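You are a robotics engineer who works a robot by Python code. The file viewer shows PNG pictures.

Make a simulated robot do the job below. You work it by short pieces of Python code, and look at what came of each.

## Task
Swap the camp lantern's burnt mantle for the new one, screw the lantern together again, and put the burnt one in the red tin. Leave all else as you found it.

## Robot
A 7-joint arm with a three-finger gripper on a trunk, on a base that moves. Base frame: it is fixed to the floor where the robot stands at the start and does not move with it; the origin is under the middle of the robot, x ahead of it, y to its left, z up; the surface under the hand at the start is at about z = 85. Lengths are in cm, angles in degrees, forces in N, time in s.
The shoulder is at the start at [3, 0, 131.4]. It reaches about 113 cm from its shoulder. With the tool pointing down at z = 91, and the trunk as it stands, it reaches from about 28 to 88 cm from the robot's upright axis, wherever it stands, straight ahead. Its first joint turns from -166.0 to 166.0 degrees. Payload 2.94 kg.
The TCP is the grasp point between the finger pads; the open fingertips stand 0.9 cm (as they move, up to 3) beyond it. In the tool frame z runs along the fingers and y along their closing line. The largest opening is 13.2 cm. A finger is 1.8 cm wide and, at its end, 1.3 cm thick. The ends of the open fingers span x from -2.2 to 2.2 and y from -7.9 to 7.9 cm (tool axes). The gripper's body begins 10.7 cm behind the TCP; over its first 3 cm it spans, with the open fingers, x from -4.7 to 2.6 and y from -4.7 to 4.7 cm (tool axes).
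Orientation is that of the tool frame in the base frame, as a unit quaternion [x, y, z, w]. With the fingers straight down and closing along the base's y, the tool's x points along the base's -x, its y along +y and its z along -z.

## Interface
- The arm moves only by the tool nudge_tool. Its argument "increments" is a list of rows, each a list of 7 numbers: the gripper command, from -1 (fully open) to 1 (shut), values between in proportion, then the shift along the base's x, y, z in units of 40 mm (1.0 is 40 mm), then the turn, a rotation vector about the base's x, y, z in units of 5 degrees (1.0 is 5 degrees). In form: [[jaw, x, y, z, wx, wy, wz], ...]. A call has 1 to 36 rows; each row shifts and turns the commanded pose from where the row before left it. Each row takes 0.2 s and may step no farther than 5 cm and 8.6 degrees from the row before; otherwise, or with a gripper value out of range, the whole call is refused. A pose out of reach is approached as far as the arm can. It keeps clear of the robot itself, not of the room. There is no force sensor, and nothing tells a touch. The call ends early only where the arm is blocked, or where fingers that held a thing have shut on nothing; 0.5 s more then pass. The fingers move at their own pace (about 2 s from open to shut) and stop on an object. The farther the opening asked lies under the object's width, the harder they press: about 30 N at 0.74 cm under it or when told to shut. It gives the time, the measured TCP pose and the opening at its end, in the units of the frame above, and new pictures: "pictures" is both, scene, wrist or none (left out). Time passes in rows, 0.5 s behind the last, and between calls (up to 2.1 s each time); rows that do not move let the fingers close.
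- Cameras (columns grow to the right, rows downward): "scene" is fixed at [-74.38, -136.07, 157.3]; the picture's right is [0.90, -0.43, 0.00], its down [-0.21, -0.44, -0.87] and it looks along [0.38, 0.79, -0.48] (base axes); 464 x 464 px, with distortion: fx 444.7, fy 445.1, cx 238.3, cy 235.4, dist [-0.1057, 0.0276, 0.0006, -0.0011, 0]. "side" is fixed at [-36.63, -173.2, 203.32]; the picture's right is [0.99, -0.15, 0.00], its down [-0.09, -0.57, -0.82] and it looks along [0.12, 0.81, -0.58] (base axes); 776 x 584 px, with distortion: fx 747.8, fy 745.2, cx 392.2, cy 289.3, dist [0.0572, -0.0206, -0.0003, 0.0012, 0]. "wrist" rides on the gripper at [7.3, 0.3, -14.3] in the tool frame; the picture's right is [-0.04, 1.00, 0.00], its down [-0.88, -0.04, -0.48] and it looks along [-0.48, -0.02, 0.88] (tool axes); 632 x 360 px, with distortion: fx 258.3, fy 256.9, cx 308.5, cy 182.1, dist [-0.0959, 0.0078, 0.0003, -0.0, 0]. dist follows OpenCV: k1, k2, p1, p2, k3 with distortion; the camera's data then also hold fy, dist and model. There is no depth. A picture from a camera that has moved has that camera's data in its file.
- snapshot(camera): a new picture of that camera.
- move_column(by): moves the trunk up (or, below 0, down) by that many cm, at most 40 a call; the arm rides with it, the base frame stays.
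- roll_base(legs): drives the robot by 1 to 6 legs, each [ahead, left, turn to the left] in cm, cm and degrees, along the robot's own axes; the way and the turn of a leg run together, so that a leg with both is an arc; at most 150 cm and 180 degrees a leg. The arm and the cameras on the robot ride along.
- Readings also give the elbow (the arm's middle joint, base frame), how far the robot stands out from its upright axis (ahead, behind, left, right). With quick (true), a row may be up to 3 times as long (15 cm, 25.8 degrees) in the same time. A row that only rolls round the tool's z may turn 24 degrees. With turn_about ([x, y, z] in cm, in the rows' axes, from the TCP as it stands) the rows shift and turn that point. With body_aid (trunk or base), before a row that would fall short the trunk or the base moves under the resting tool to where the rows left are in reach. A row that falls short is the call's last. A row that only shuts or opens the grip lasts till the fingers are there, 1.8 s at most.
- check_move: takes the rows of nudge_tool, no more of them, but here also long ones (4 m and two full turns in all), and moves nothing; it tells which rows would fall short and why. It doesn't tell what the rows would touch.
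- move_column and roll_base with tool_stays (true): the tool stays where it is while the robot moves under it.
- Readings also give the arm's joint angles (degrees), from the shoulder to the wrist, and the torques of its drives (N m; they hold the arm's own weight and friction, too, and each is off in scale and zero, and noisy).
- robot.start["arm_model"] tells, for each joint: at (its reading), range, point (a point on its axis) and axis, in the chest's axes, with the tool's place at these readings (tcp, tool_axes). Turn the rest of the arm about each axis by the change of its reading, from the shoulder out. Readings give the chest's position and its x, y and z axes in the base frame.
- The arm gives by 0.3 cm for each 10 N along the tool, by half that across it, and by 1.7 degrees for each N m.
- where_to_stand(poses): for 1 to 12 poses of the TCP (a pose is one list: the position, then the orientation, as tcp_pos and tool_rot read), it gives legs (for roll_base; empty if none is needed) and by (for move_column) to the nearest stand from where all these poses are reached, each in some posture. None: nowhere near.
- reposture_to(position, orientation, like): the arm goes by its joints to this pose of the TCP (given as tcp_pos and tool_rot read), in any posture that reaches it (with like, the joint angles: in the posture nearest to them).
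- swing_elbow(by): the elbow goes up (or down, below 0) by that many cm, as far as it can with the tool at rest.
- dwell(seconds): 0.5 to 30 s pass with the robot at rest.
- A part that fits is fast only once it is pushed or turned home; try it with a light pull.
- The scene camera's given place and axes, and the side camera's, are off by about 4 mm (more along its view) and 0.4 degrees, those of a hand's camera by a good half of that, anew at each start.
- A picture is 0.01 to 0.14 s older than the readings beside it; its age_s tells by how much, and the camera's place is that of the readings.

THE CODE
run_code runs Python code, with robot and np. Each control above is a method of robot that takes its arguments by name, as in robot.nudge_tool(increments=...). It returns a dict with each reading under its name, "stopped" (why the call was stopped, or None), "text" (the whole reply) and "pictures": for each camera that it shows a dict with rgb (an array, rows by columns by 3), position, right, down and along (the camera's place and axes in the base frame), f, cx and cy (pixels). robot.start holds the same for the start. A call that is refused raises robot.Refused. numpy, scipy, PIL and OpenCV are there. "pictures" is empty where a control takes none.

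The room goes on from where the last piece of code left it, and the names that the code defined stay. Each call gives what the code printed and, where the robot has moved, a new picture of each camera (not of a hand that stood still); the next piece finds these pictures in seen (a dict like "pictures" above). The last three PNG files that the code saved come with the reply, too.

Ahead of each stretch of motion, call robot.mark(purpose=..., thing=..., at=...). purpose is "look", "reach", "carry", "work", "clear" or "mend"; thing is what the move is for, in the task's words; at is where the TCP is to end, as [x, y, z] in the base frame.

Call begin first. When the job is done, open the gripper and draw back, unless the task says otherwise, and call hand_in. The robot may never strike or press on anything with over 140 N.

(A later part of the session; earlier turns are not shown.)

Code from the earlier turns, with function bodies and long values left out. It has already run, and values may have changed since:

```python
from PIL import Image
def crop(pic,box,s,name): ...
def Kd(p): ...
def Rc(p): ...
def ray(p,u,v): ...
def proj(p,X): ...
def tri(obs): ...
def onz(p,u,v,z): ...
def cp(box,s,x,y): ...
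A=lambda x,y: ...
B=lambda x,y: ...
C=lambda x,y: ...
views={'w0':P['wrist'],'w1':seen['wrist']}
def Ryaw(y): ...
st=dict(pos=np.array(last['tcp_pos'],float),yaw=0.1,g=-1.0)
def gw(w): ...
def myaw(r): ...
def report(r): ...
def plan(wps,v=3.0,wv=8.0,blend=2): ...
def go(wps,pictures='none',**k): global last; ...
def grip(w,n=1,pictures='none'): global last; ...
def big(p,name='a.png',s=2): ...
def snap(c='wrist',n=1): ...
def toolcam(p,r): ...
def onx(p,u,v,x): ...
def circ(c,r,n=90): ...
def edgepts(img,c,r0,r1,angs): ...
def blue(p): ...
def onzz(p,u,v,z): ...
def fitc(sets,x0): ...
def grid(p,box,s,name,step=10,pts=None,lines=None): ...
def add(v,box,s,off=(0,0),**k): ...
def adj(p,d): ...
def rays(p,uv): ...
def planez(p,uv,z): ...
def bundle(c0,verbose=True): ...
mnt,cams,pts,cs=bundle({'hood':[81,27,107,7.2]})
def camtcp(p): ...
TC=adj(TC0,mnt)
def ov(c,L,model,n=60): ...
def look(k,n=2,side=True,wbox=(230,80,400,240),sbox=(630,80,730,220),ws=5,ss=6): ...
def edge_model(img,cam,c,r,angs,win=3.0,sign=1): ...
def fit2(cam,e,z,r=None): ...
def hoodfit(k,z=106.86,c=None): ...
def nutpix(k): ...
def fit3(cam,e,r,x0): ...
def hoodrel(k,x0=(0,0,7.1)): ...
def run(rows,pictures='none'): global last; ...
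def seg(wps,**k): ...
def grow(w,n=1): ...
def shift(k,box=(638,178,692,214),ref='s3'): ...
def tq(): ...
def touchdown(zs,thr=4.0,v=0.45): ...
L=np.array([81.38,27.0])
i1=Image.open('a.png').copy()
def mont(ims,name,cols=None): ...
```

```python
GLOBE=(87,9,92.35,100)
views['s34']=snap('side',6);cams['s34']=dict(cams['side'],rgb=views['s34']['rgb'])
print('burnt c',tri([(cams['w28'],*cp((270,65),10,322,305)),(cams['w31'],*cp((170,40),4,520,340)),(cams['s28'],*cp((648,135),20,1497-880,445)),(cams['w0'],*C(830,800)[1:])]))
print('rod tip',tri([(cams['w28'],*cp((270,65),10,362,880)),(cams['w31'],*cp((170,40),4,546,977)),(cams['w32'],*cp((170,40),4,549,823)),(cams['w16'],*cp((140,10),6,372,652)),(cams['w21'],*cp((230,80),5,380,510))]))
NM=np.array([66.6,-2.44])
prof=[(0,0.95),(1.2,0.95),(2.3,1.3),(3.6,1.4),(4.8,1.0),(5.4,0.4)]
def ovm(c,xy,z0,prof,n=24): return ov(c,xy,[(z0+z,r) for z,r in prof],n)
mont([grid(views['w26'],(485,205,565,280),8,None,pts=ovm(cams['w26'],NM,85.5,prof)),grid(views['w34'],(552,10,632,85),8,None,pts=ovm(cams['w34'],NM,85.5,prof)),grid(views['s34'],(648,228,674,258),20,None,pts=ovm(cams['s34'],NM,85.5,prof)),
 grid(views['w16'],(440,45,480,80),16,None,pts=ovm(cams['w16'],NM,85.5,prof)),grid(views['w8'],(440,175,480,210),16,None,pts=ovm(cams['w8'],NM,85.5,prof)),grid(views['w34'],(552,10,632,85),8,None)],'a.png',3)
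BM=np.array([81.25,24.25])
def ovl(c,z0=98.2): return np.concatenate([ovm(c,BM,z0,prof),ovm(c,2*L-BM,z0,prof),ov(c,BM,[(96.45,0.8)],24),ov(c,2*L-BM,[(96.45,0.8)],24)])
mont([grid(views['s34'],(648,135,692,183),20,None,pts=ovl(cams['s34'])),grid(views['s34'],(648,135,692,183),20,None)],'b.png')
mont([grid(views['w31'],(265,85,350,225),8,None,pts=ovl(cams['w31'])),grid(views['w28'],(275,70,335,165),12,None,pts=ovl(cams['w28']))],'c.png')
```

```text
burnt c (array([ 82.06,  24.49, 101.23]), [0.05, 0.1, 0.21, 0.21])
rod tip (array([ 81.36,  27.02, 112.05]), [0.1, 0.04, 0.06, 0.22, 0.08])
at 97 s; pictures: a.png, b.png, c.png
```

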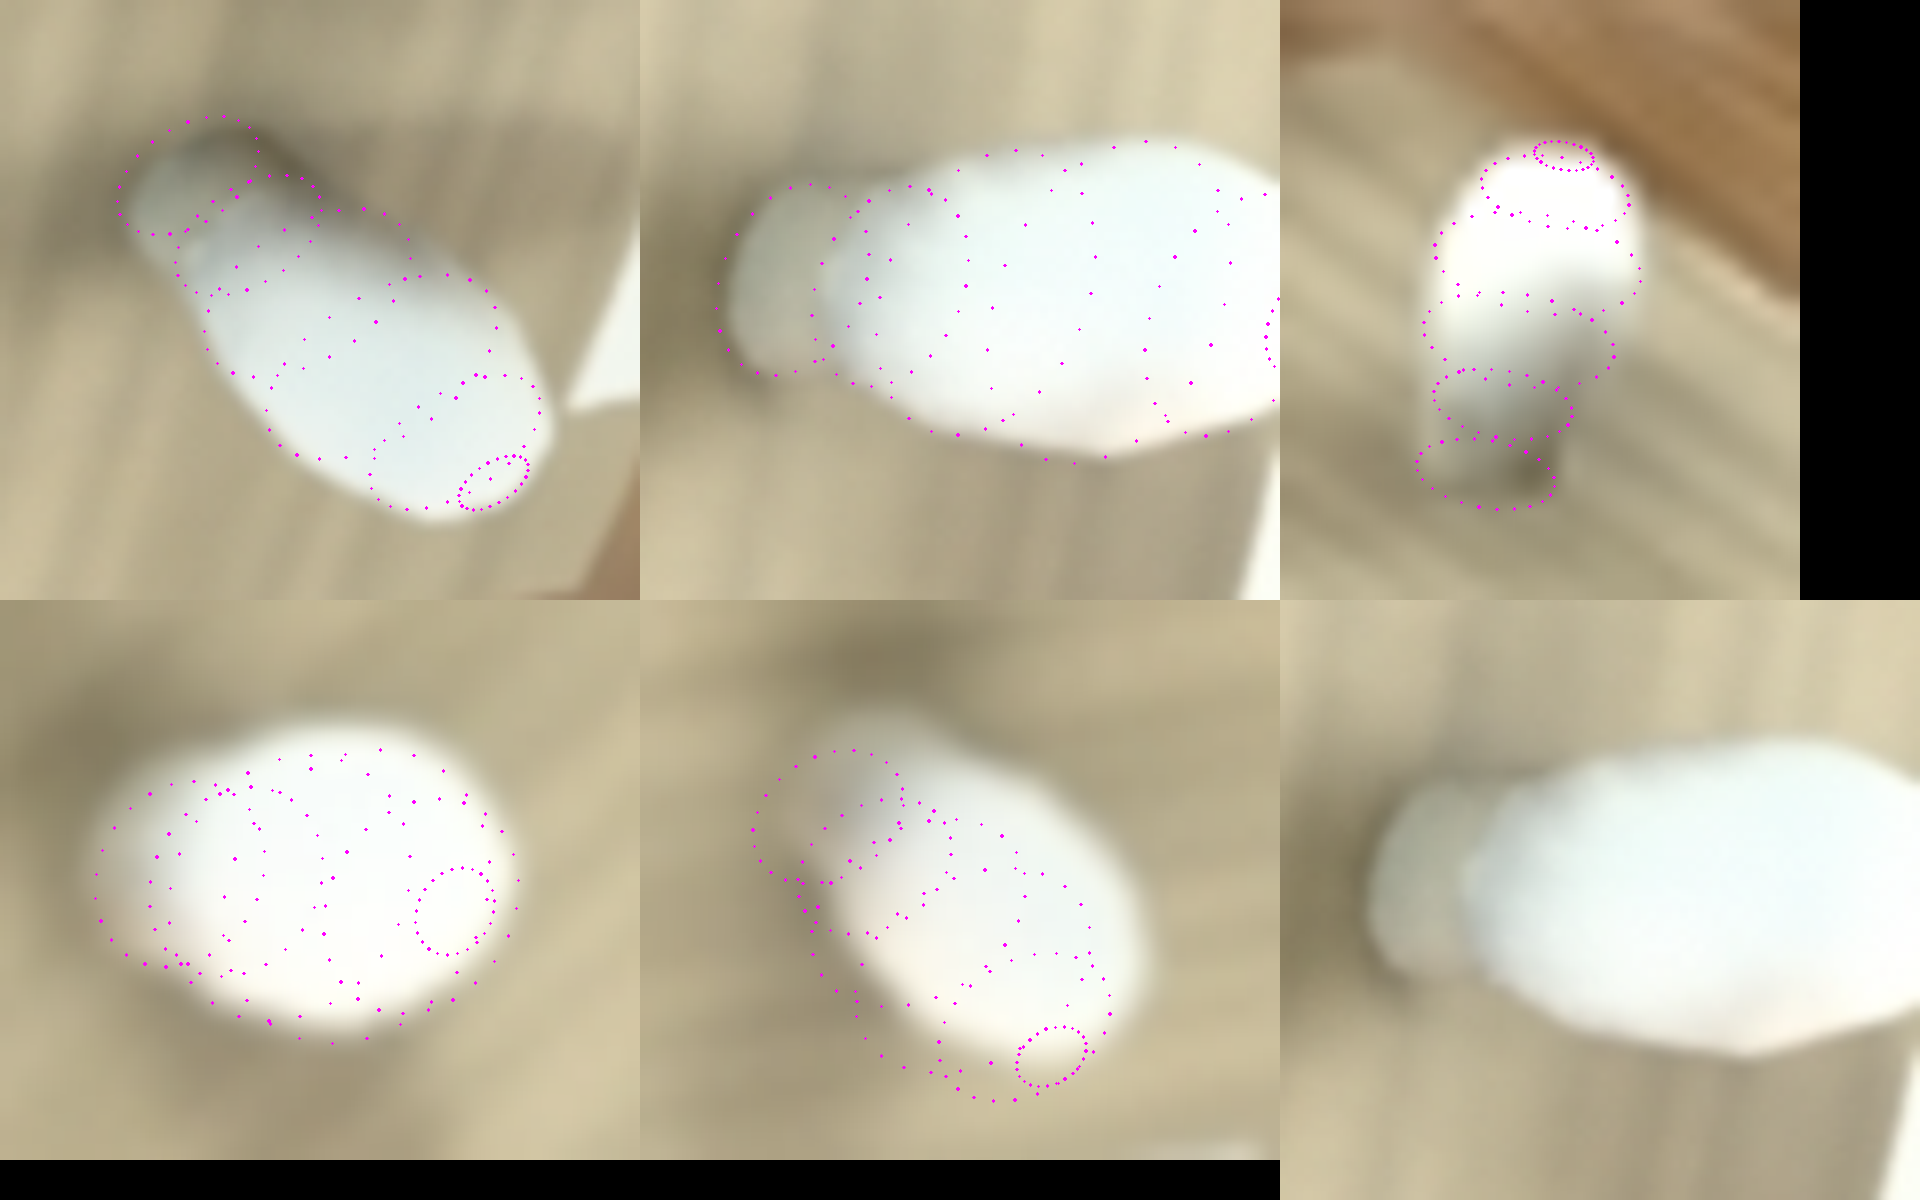

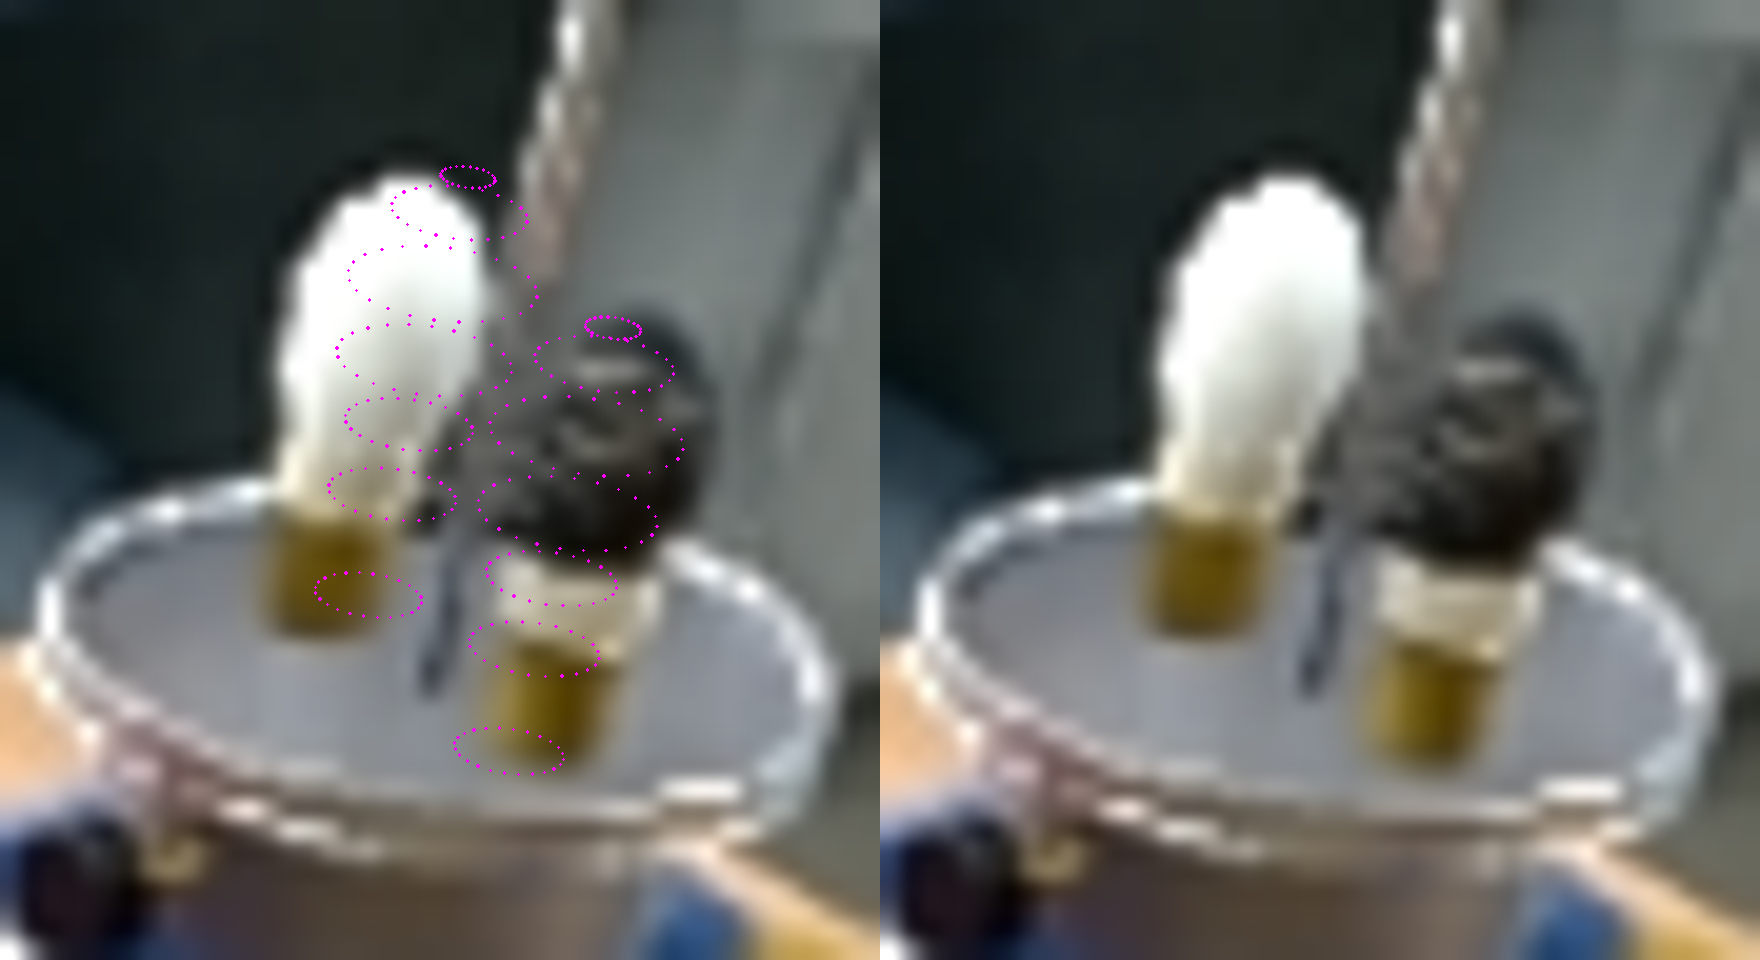

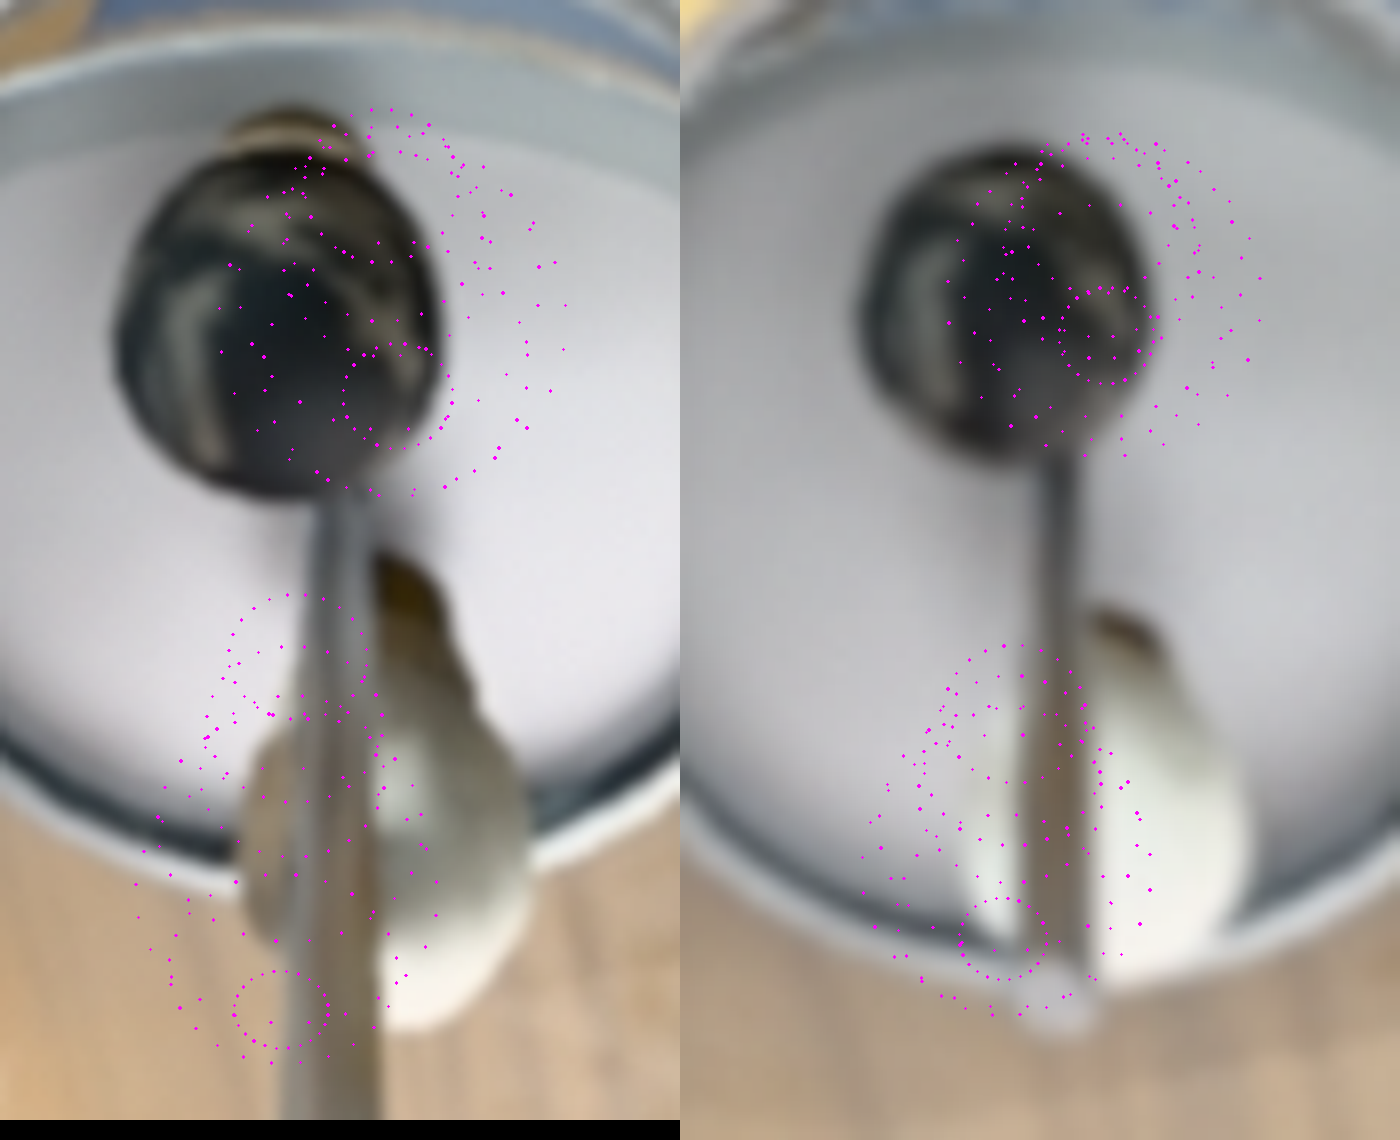

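```python
robot.mark(purpose="clear",thing="the glass globe",at=[87,9,100])
run(seg([(None,None,92.35,None)],blend=1)+grow(13.0)+seg([(None,None,100,None,13.0)],v=2.5))
look(35,wbox=(170,40,450,310),ws=4,sbox=(670,150,776,260))
robot.mark(purpose="reach",thing="the burnt mantle",at=[82.12,24.45,103.3])
go([(85.5,13.5,109,103,7),(82.12,24.42,110,106.5,4.8),(82.12,24.42,107.5,106.5,4.8,1.5)],v=3)
look(36,wbox=(250,60,370,220),ws=7,sbox=(640,100,720,200),ss=10)
```

```text
stopped None | t 99.7 tcp [86.86, 9.02, 100.04] cmd [ 87.   9. 100.] yaw 99.7 cmd 100.0 tilt [0.06 0.25] w 12.97
   j [-3.0, 42.7, 25.0, 65.9, -0.2, 46.2, -96.5] tq [-0.69, -38.85, -22.7, -10.3, -0.08, 0.2, 0.12]
cam tcp [ 86.97   8.99 100.21]
stopped None | t 102.1 tcp [82.04, 24.41, 107.44] cmd [ 82.12  24.42 107.5 ] yaw 106.3 cmd 106.5 tilt [-0.25  0.05] w 4.76
   j [-16.3, 33.7, 25.0, 71.7, -0.2, 49.0, -89.7] tq [-0.48, -35.97, -22.35, -11.21, 0.06, 0.24, 0.03]
cam tcp [ 81.95  24.59 107.53]
at 102 s; pictures: scene, wrist, side, a.png
```

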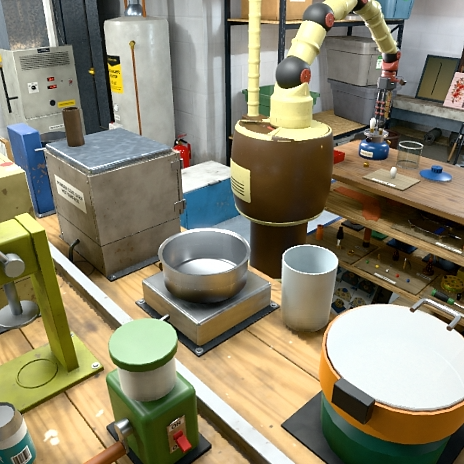

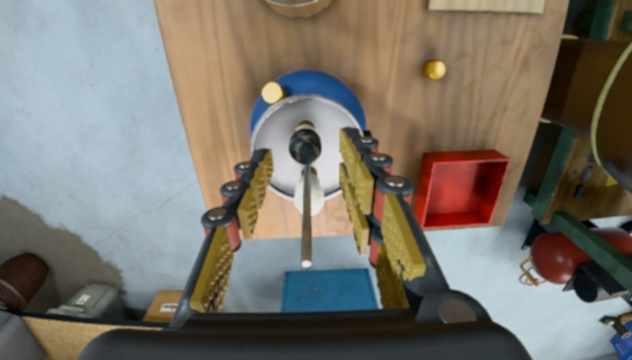

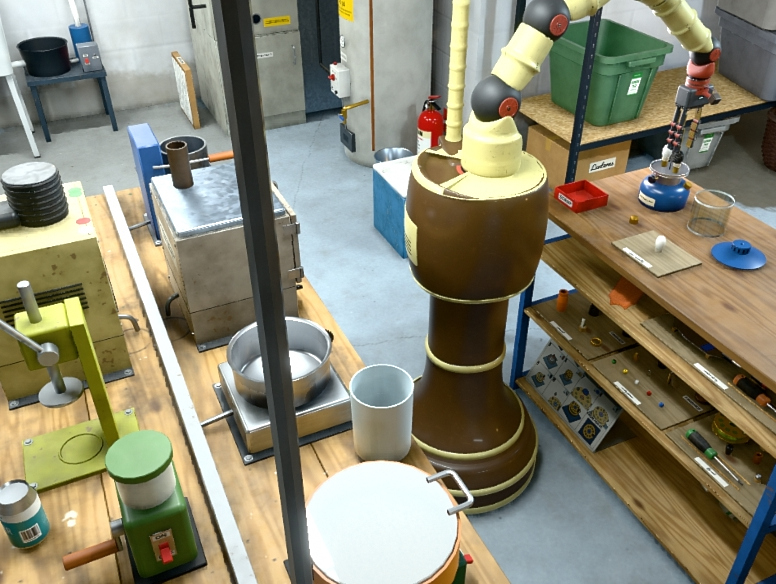

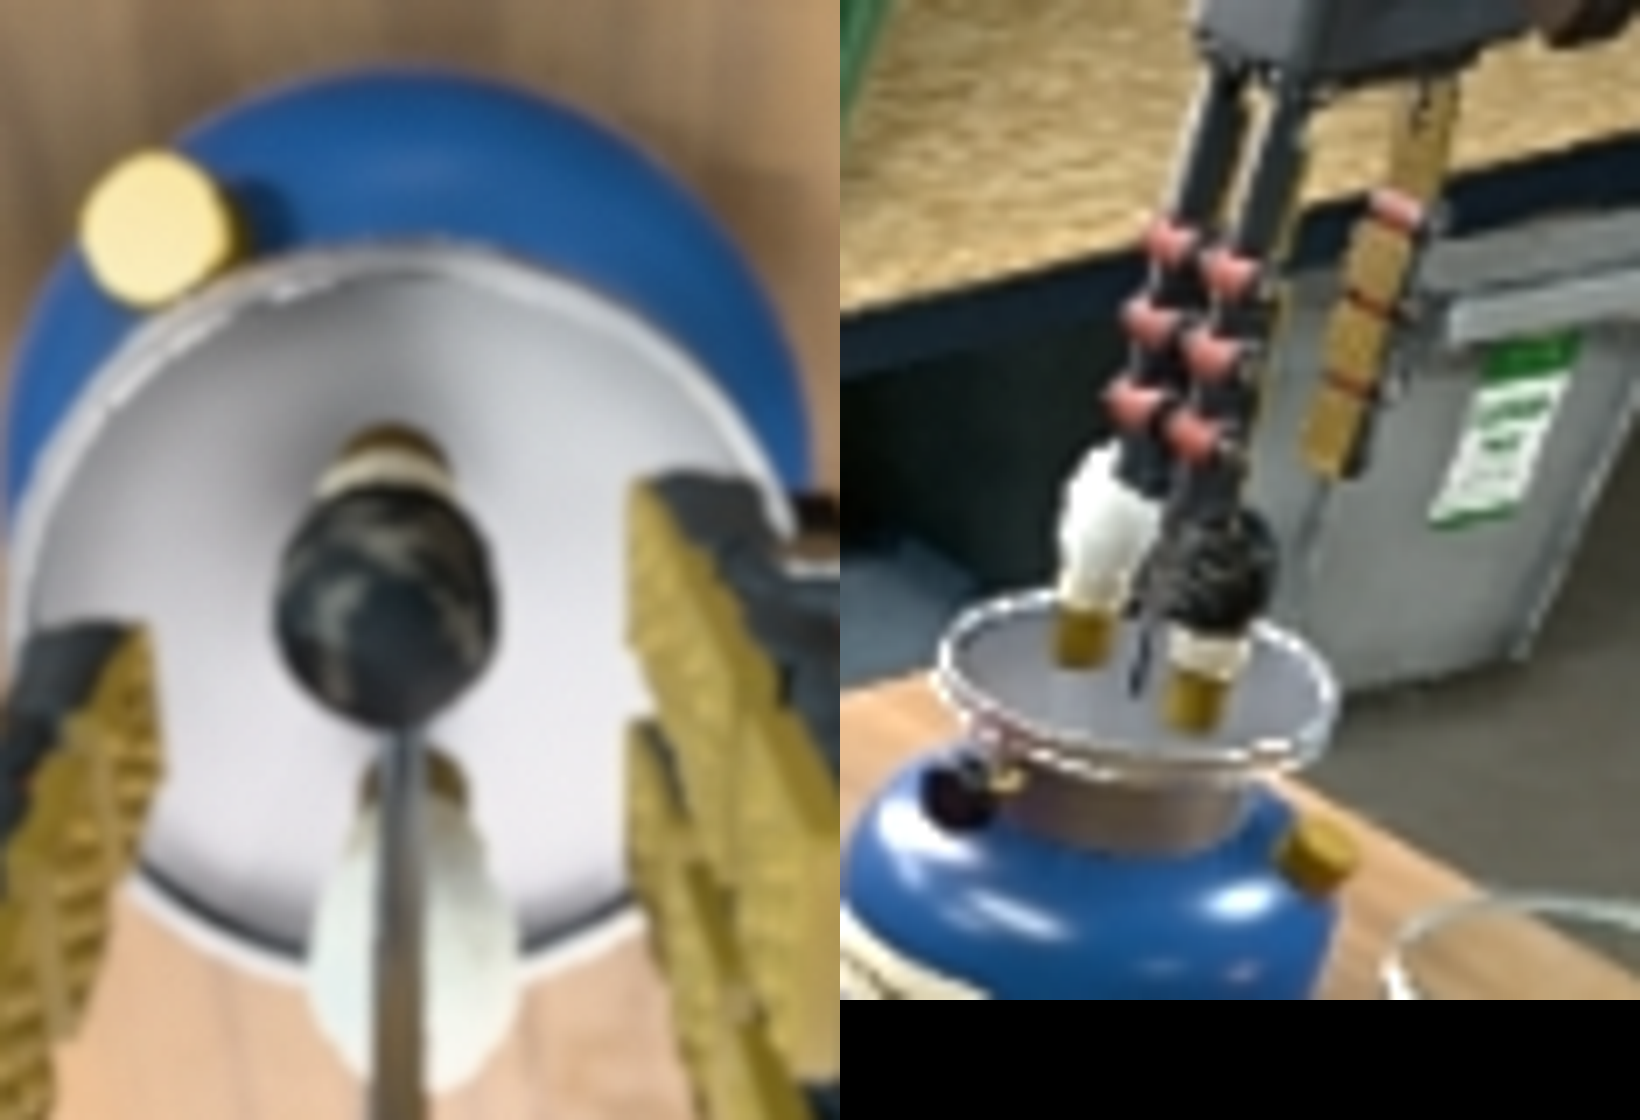

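```python
AX=np.array([0.15,0.05])
def gray(p): return p['rgb'].astype(float).mean(2)
def t2b(d,yaw=None): return Ryaw(st['yaw'] if yaw is None else yaw).apply([d[0],d[1],0])[:2]
e=edgepts(-gray(views['w36']),(304.7,146),11,20,np.r_[-20:21:5,160:201:5])
c,_=fit2(TC,e,107.5-101.6);print(c)
Y=planez(TC,[cp((250,60),7,386,606)],107.5-101.6);print(Y)
print('rod tip',planez(TC,[(307.2,264.0)],107.5-112.05))
print('collar front, burner front',planez(TC,[cp((250,60),7,388,455)],107.5-98.3),planez(TC,[cp((250,60),7,388,423)],107.5-96.45))
BM=np.array([82.12,24.5])
mont([grid(views['w36'],(270,110,340,275),7,None,pts=ovl(cams['w36'],98.3)),grid(views['s34'],(648,135,692,183),20,None,pts=ovl(cams['s34'],98.3))],'a.png')
```

```text
[-0.031 -0.089  1.341]
[[ 0.07307573 -0.08249113  5.9       ]]
rod tip [[-2.53020987e+00 -2.90337885e-03 -4.55000000e+00]]
collar front, burner front [[ 0.96574067 -0.03808327  9.2       ]] [[ 0.90802768 -0.05547575 11.05      ]]
at 102 s; pictures: a.png
```

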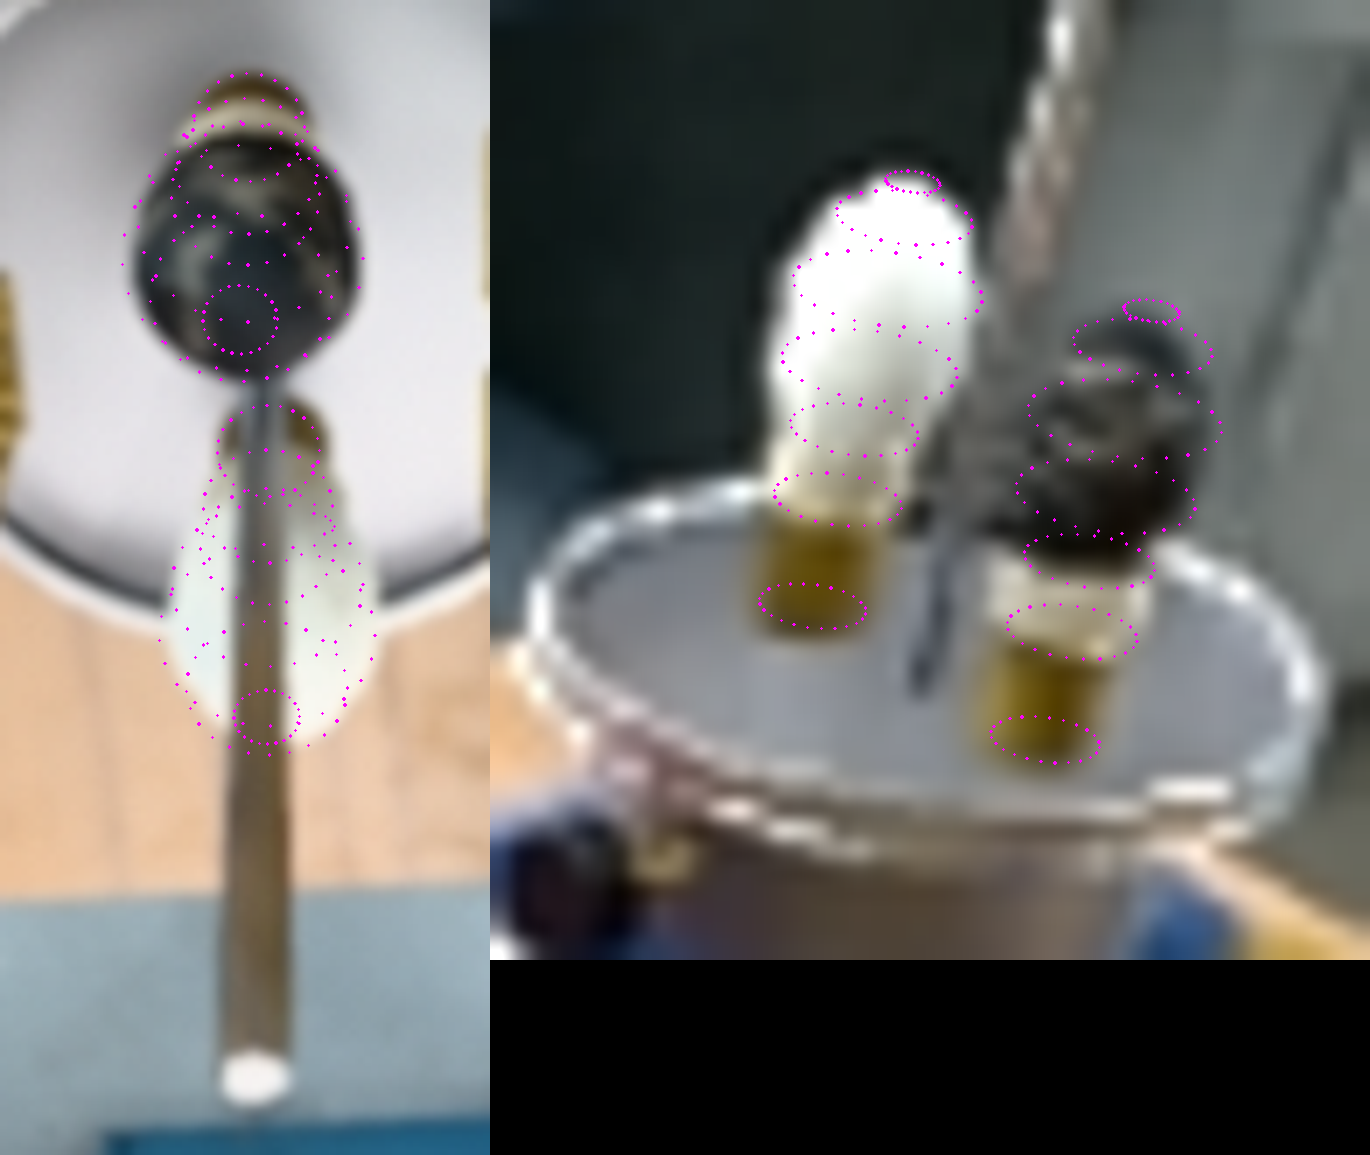

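```python
xy=st['pos'][:2]+t2b([-0.1,-0.11])
go([(xy[0],xy[1],103.0,None,3.6)],v=1.3)
LK=dict(wbox=(260,100,355,215),ws=8,sbox=(645,125,700,190),ss=14)
look(37,**LK);Image.open('a.png').save('b.png')
run(grow(2.4,2))
look(38,**LK)
```

```text
stopped None | t 103.5 tcp [82.15, 24.67, 103.21] cmd [ 82.2   24.55 103.  ] yaw 106.1 cmd 106.5 tilt [-0.02  0.16] w 3.63
   j [-16.4, 37.1, 26.1, 70.4, -0.4, 46.1, -89.4] tq [-1.04, -37.72, -22.26, -9.74, 0.08, 0.1, 0.12]
cam tcp [ 82.13  24.67 103.17]
stopped None | t 104.6 tcp [82.14, 24.63, 103.23] cmd [ 82.2   24.55 103.  ] yaw 106.1 cmd 106.5 tilt [-0.  0.] w 2.59
   j [-16.3, 37.1, 26.1, 70.4, 0.0, 46.0, -89.8] tq [-2.02, -36.85, -22.45, -10.87, -0.06, -0.25, 0.18]
cam tcp [ 82.14  24.79 103.22]
at 105 s; pictures: scene, wrist, side, b.png, a.png
```

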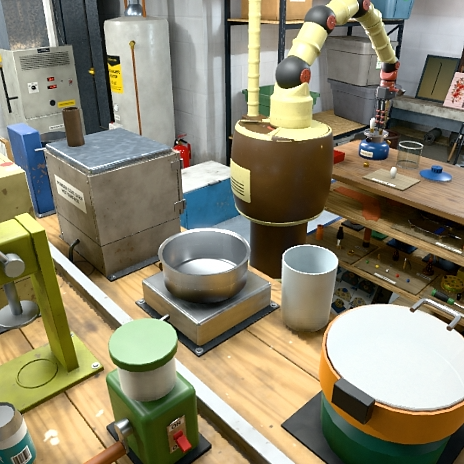

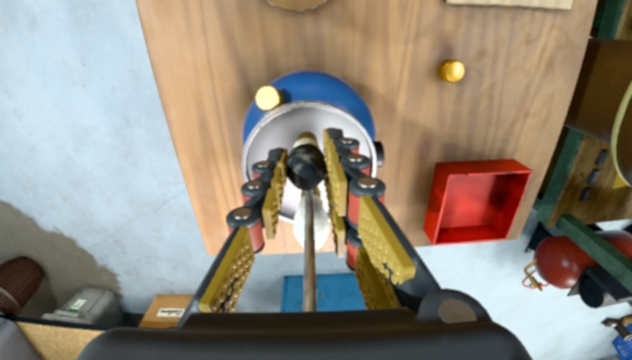

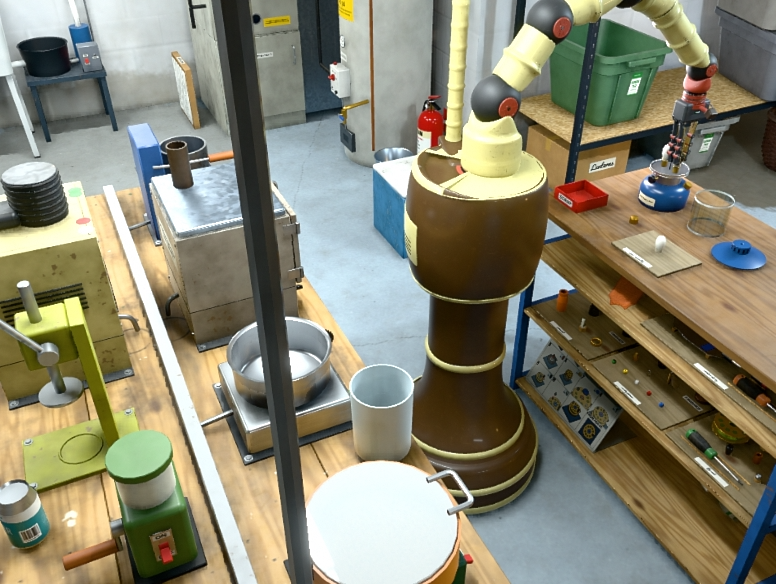

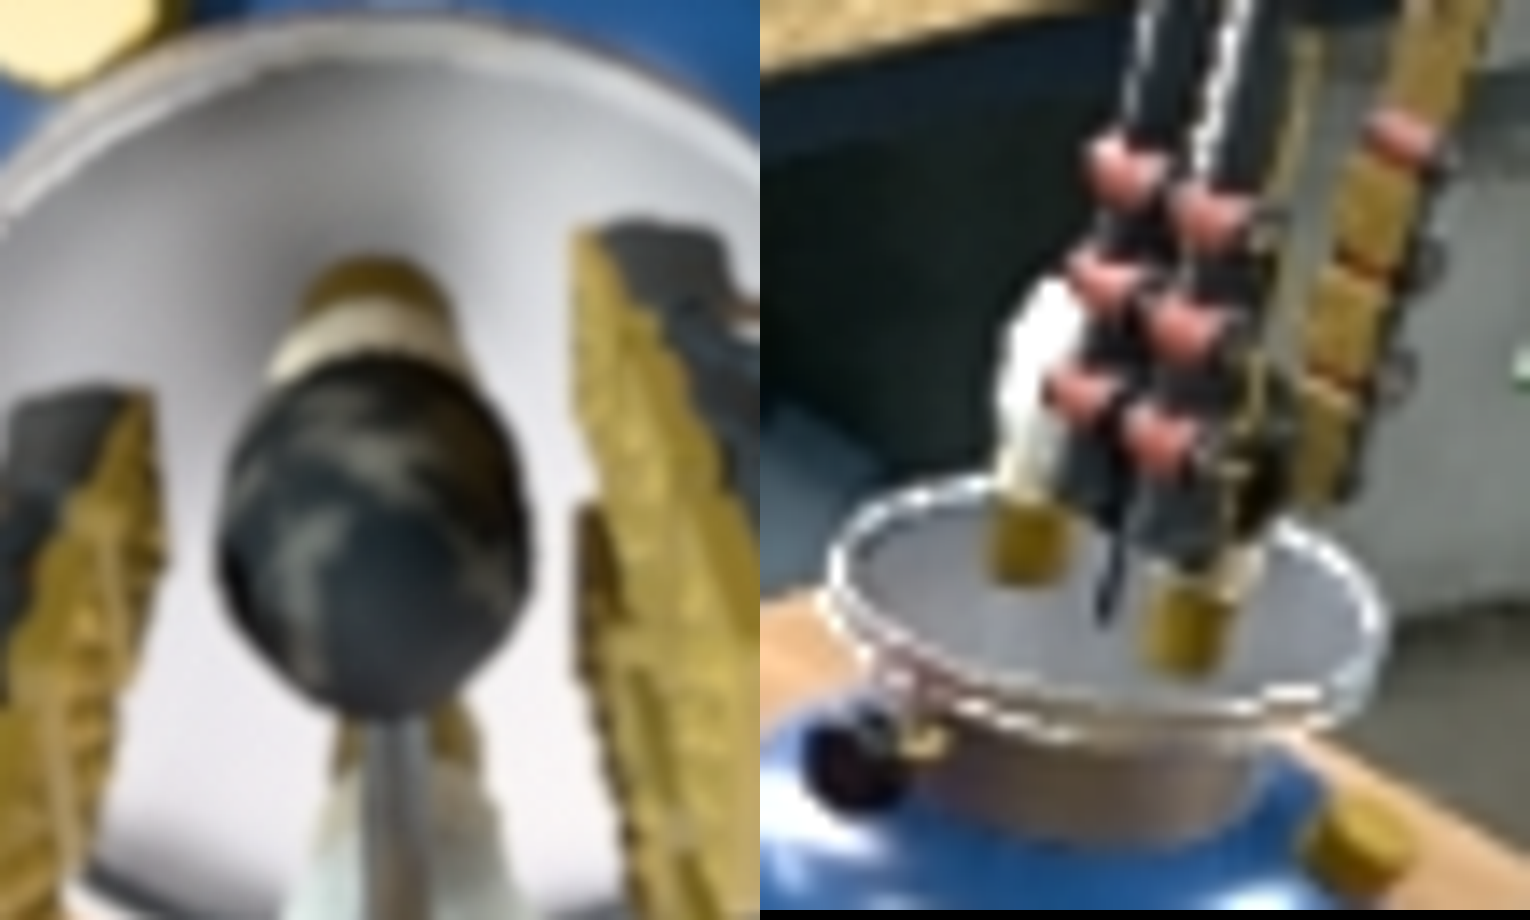

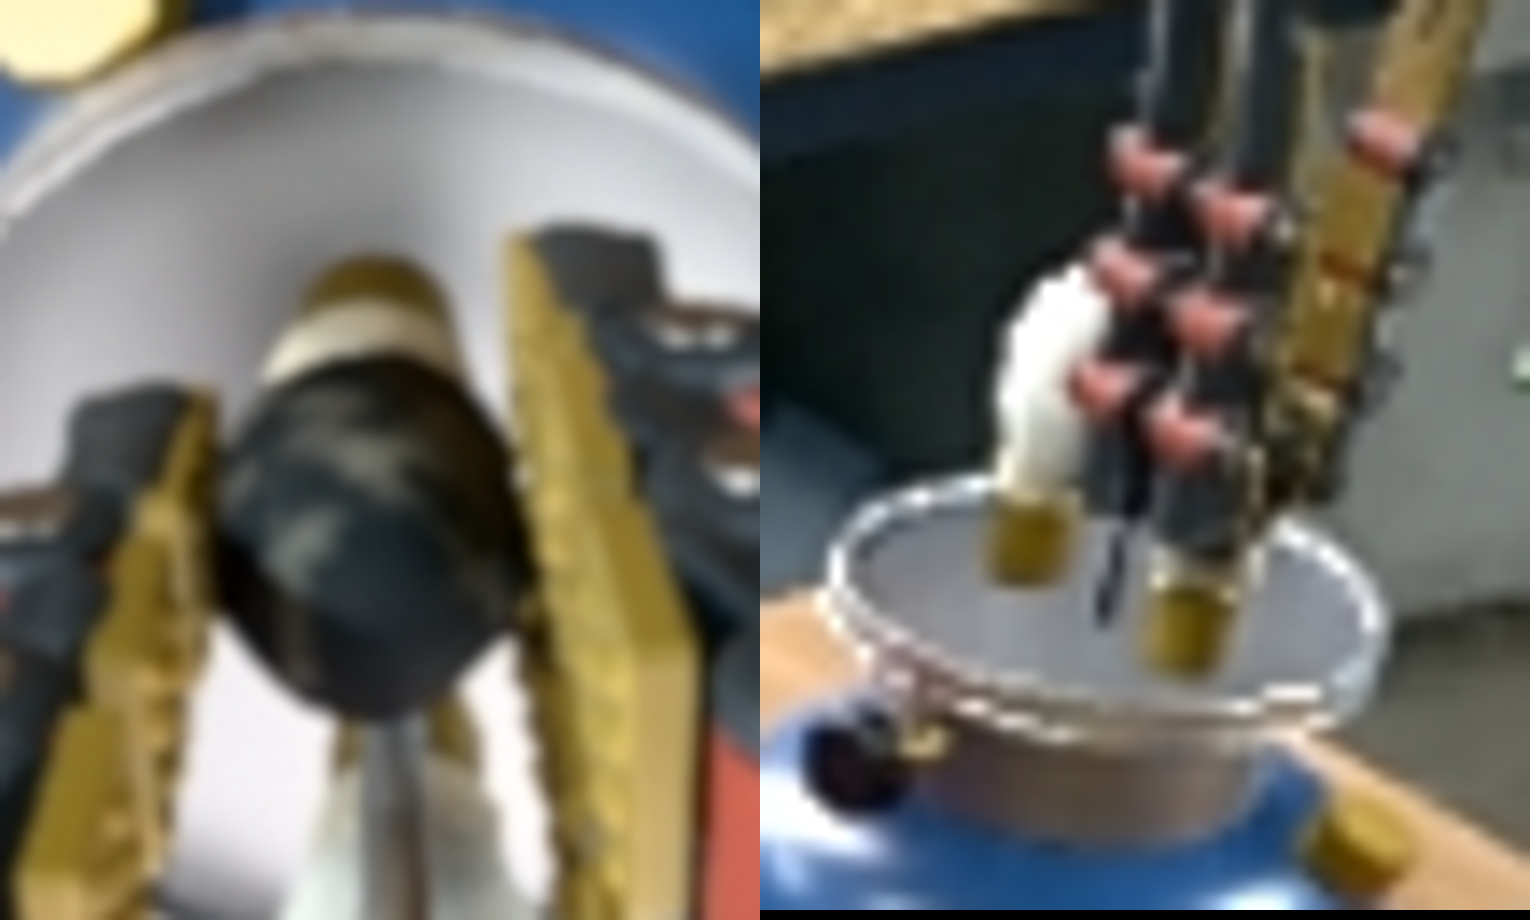

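```python
BURN=st['pos'].copy()
robot.mark(purpose="work",thing="pull the burnt mantle off its burner",at=[82.2,24.55,107])
go([(None,None,103.7,None)],v=0.2,blend=1)
look(39,**LK);print(shift('s39'))
```

```text
stopped None | t 105.7 tcp [82.11, 24.59, 103.63] cmd [ 82.2   24.55 103.7 ] yaw 106.1 cmd 106.5 tilt [-0.  0.] w 2.59
   j [-16.3, 36.8, 25.9, 70.4, 0.1, 46.6, -89.9] tq [-0.52, -38.38, -23.47, -12.27, 0.0, -0.49, 0.01]
cam tcp [ 82.17  24.65 103.77]
[-0.12  0.04]
at 106 s; pictures: scene, wrist, side, a.png
```

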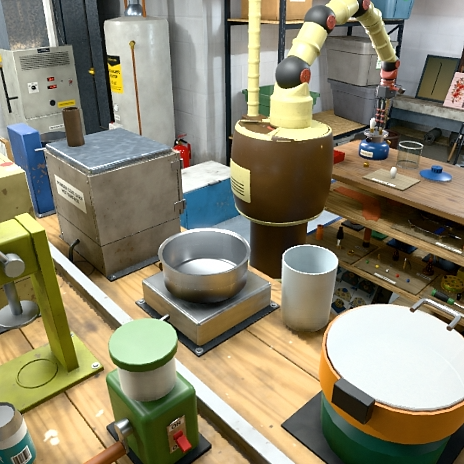

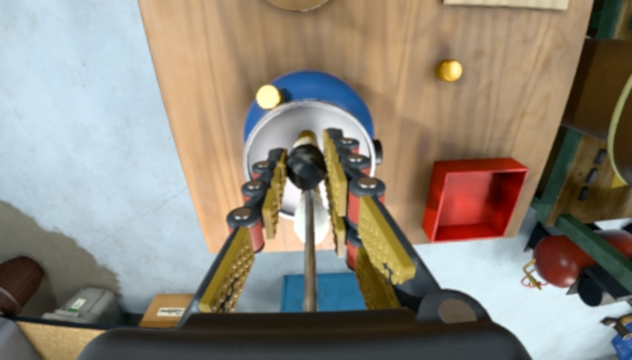

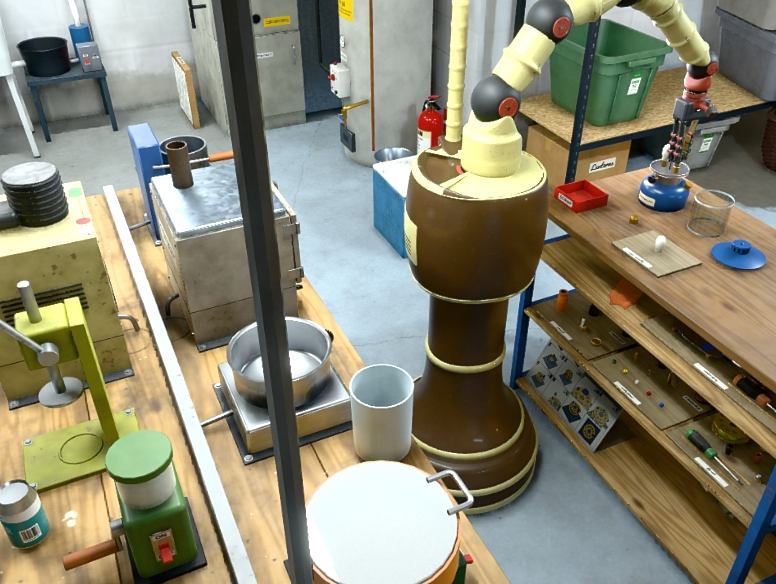

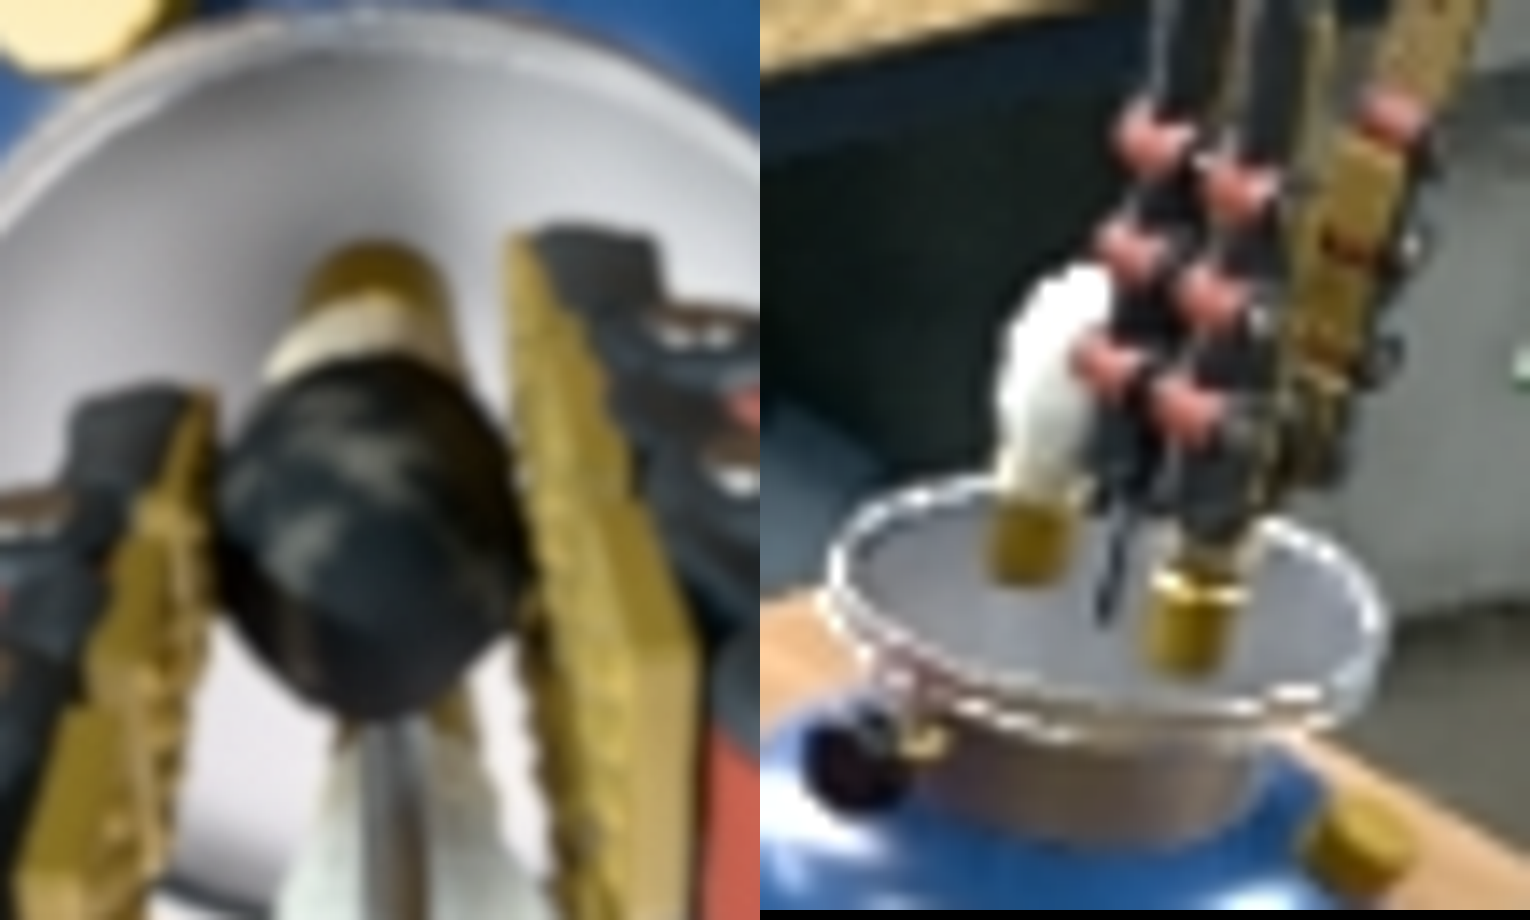

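```python
go([(None,None,105.2,None)],v=0.4,blend=1)
look(40,**LK);Image.open('a.png').save('b.png')
robot.mark(purpose="carry",thing="the burnt mantle, to the red tin",at=[55.5,31.3,90.5])
go([(None,None,107,None),(82.6,22.8,111,None)],v=1.8)
look(41,**LK);print(shift('s41'))
```

```text
stopped None | t 107.0 tcp [82.19, 24.51, 105.25] cmd [ 82.2   24.55 105.2 ] yaw 106.1 cmd 106.5 tilt [-0.16 -0.02] w 2.59
   j [-16.3, 35.4, 25.5, 70.9, 0.0, 47.6, -89.9] tq [-1.54, -36.38, -22.3, -10.99, 0.02, 0.16, 0.04]
cam tcp [ 82.16  24.68 105.57]
stopped None | t 108.4 tcp [82.55, 22.9, 111.04] cmd [ 82.6  22.8 111. ] yaw 106.1 cmd 106.5 tilt [-0.16 -0.02] w 2.59
   j [-14.8, 31.7, 23.7, 71.8, 0.1, 52.3, -91.3] tq [-1.74, -35.64, -22.23, -10.88, -0.17, 0.22, 0.13]
cam tcp [ 82.49  22.9  111.09]
[-0.15  0.04]
at 108 s; pictures: scene, wrist, side, b.png, a.png
```

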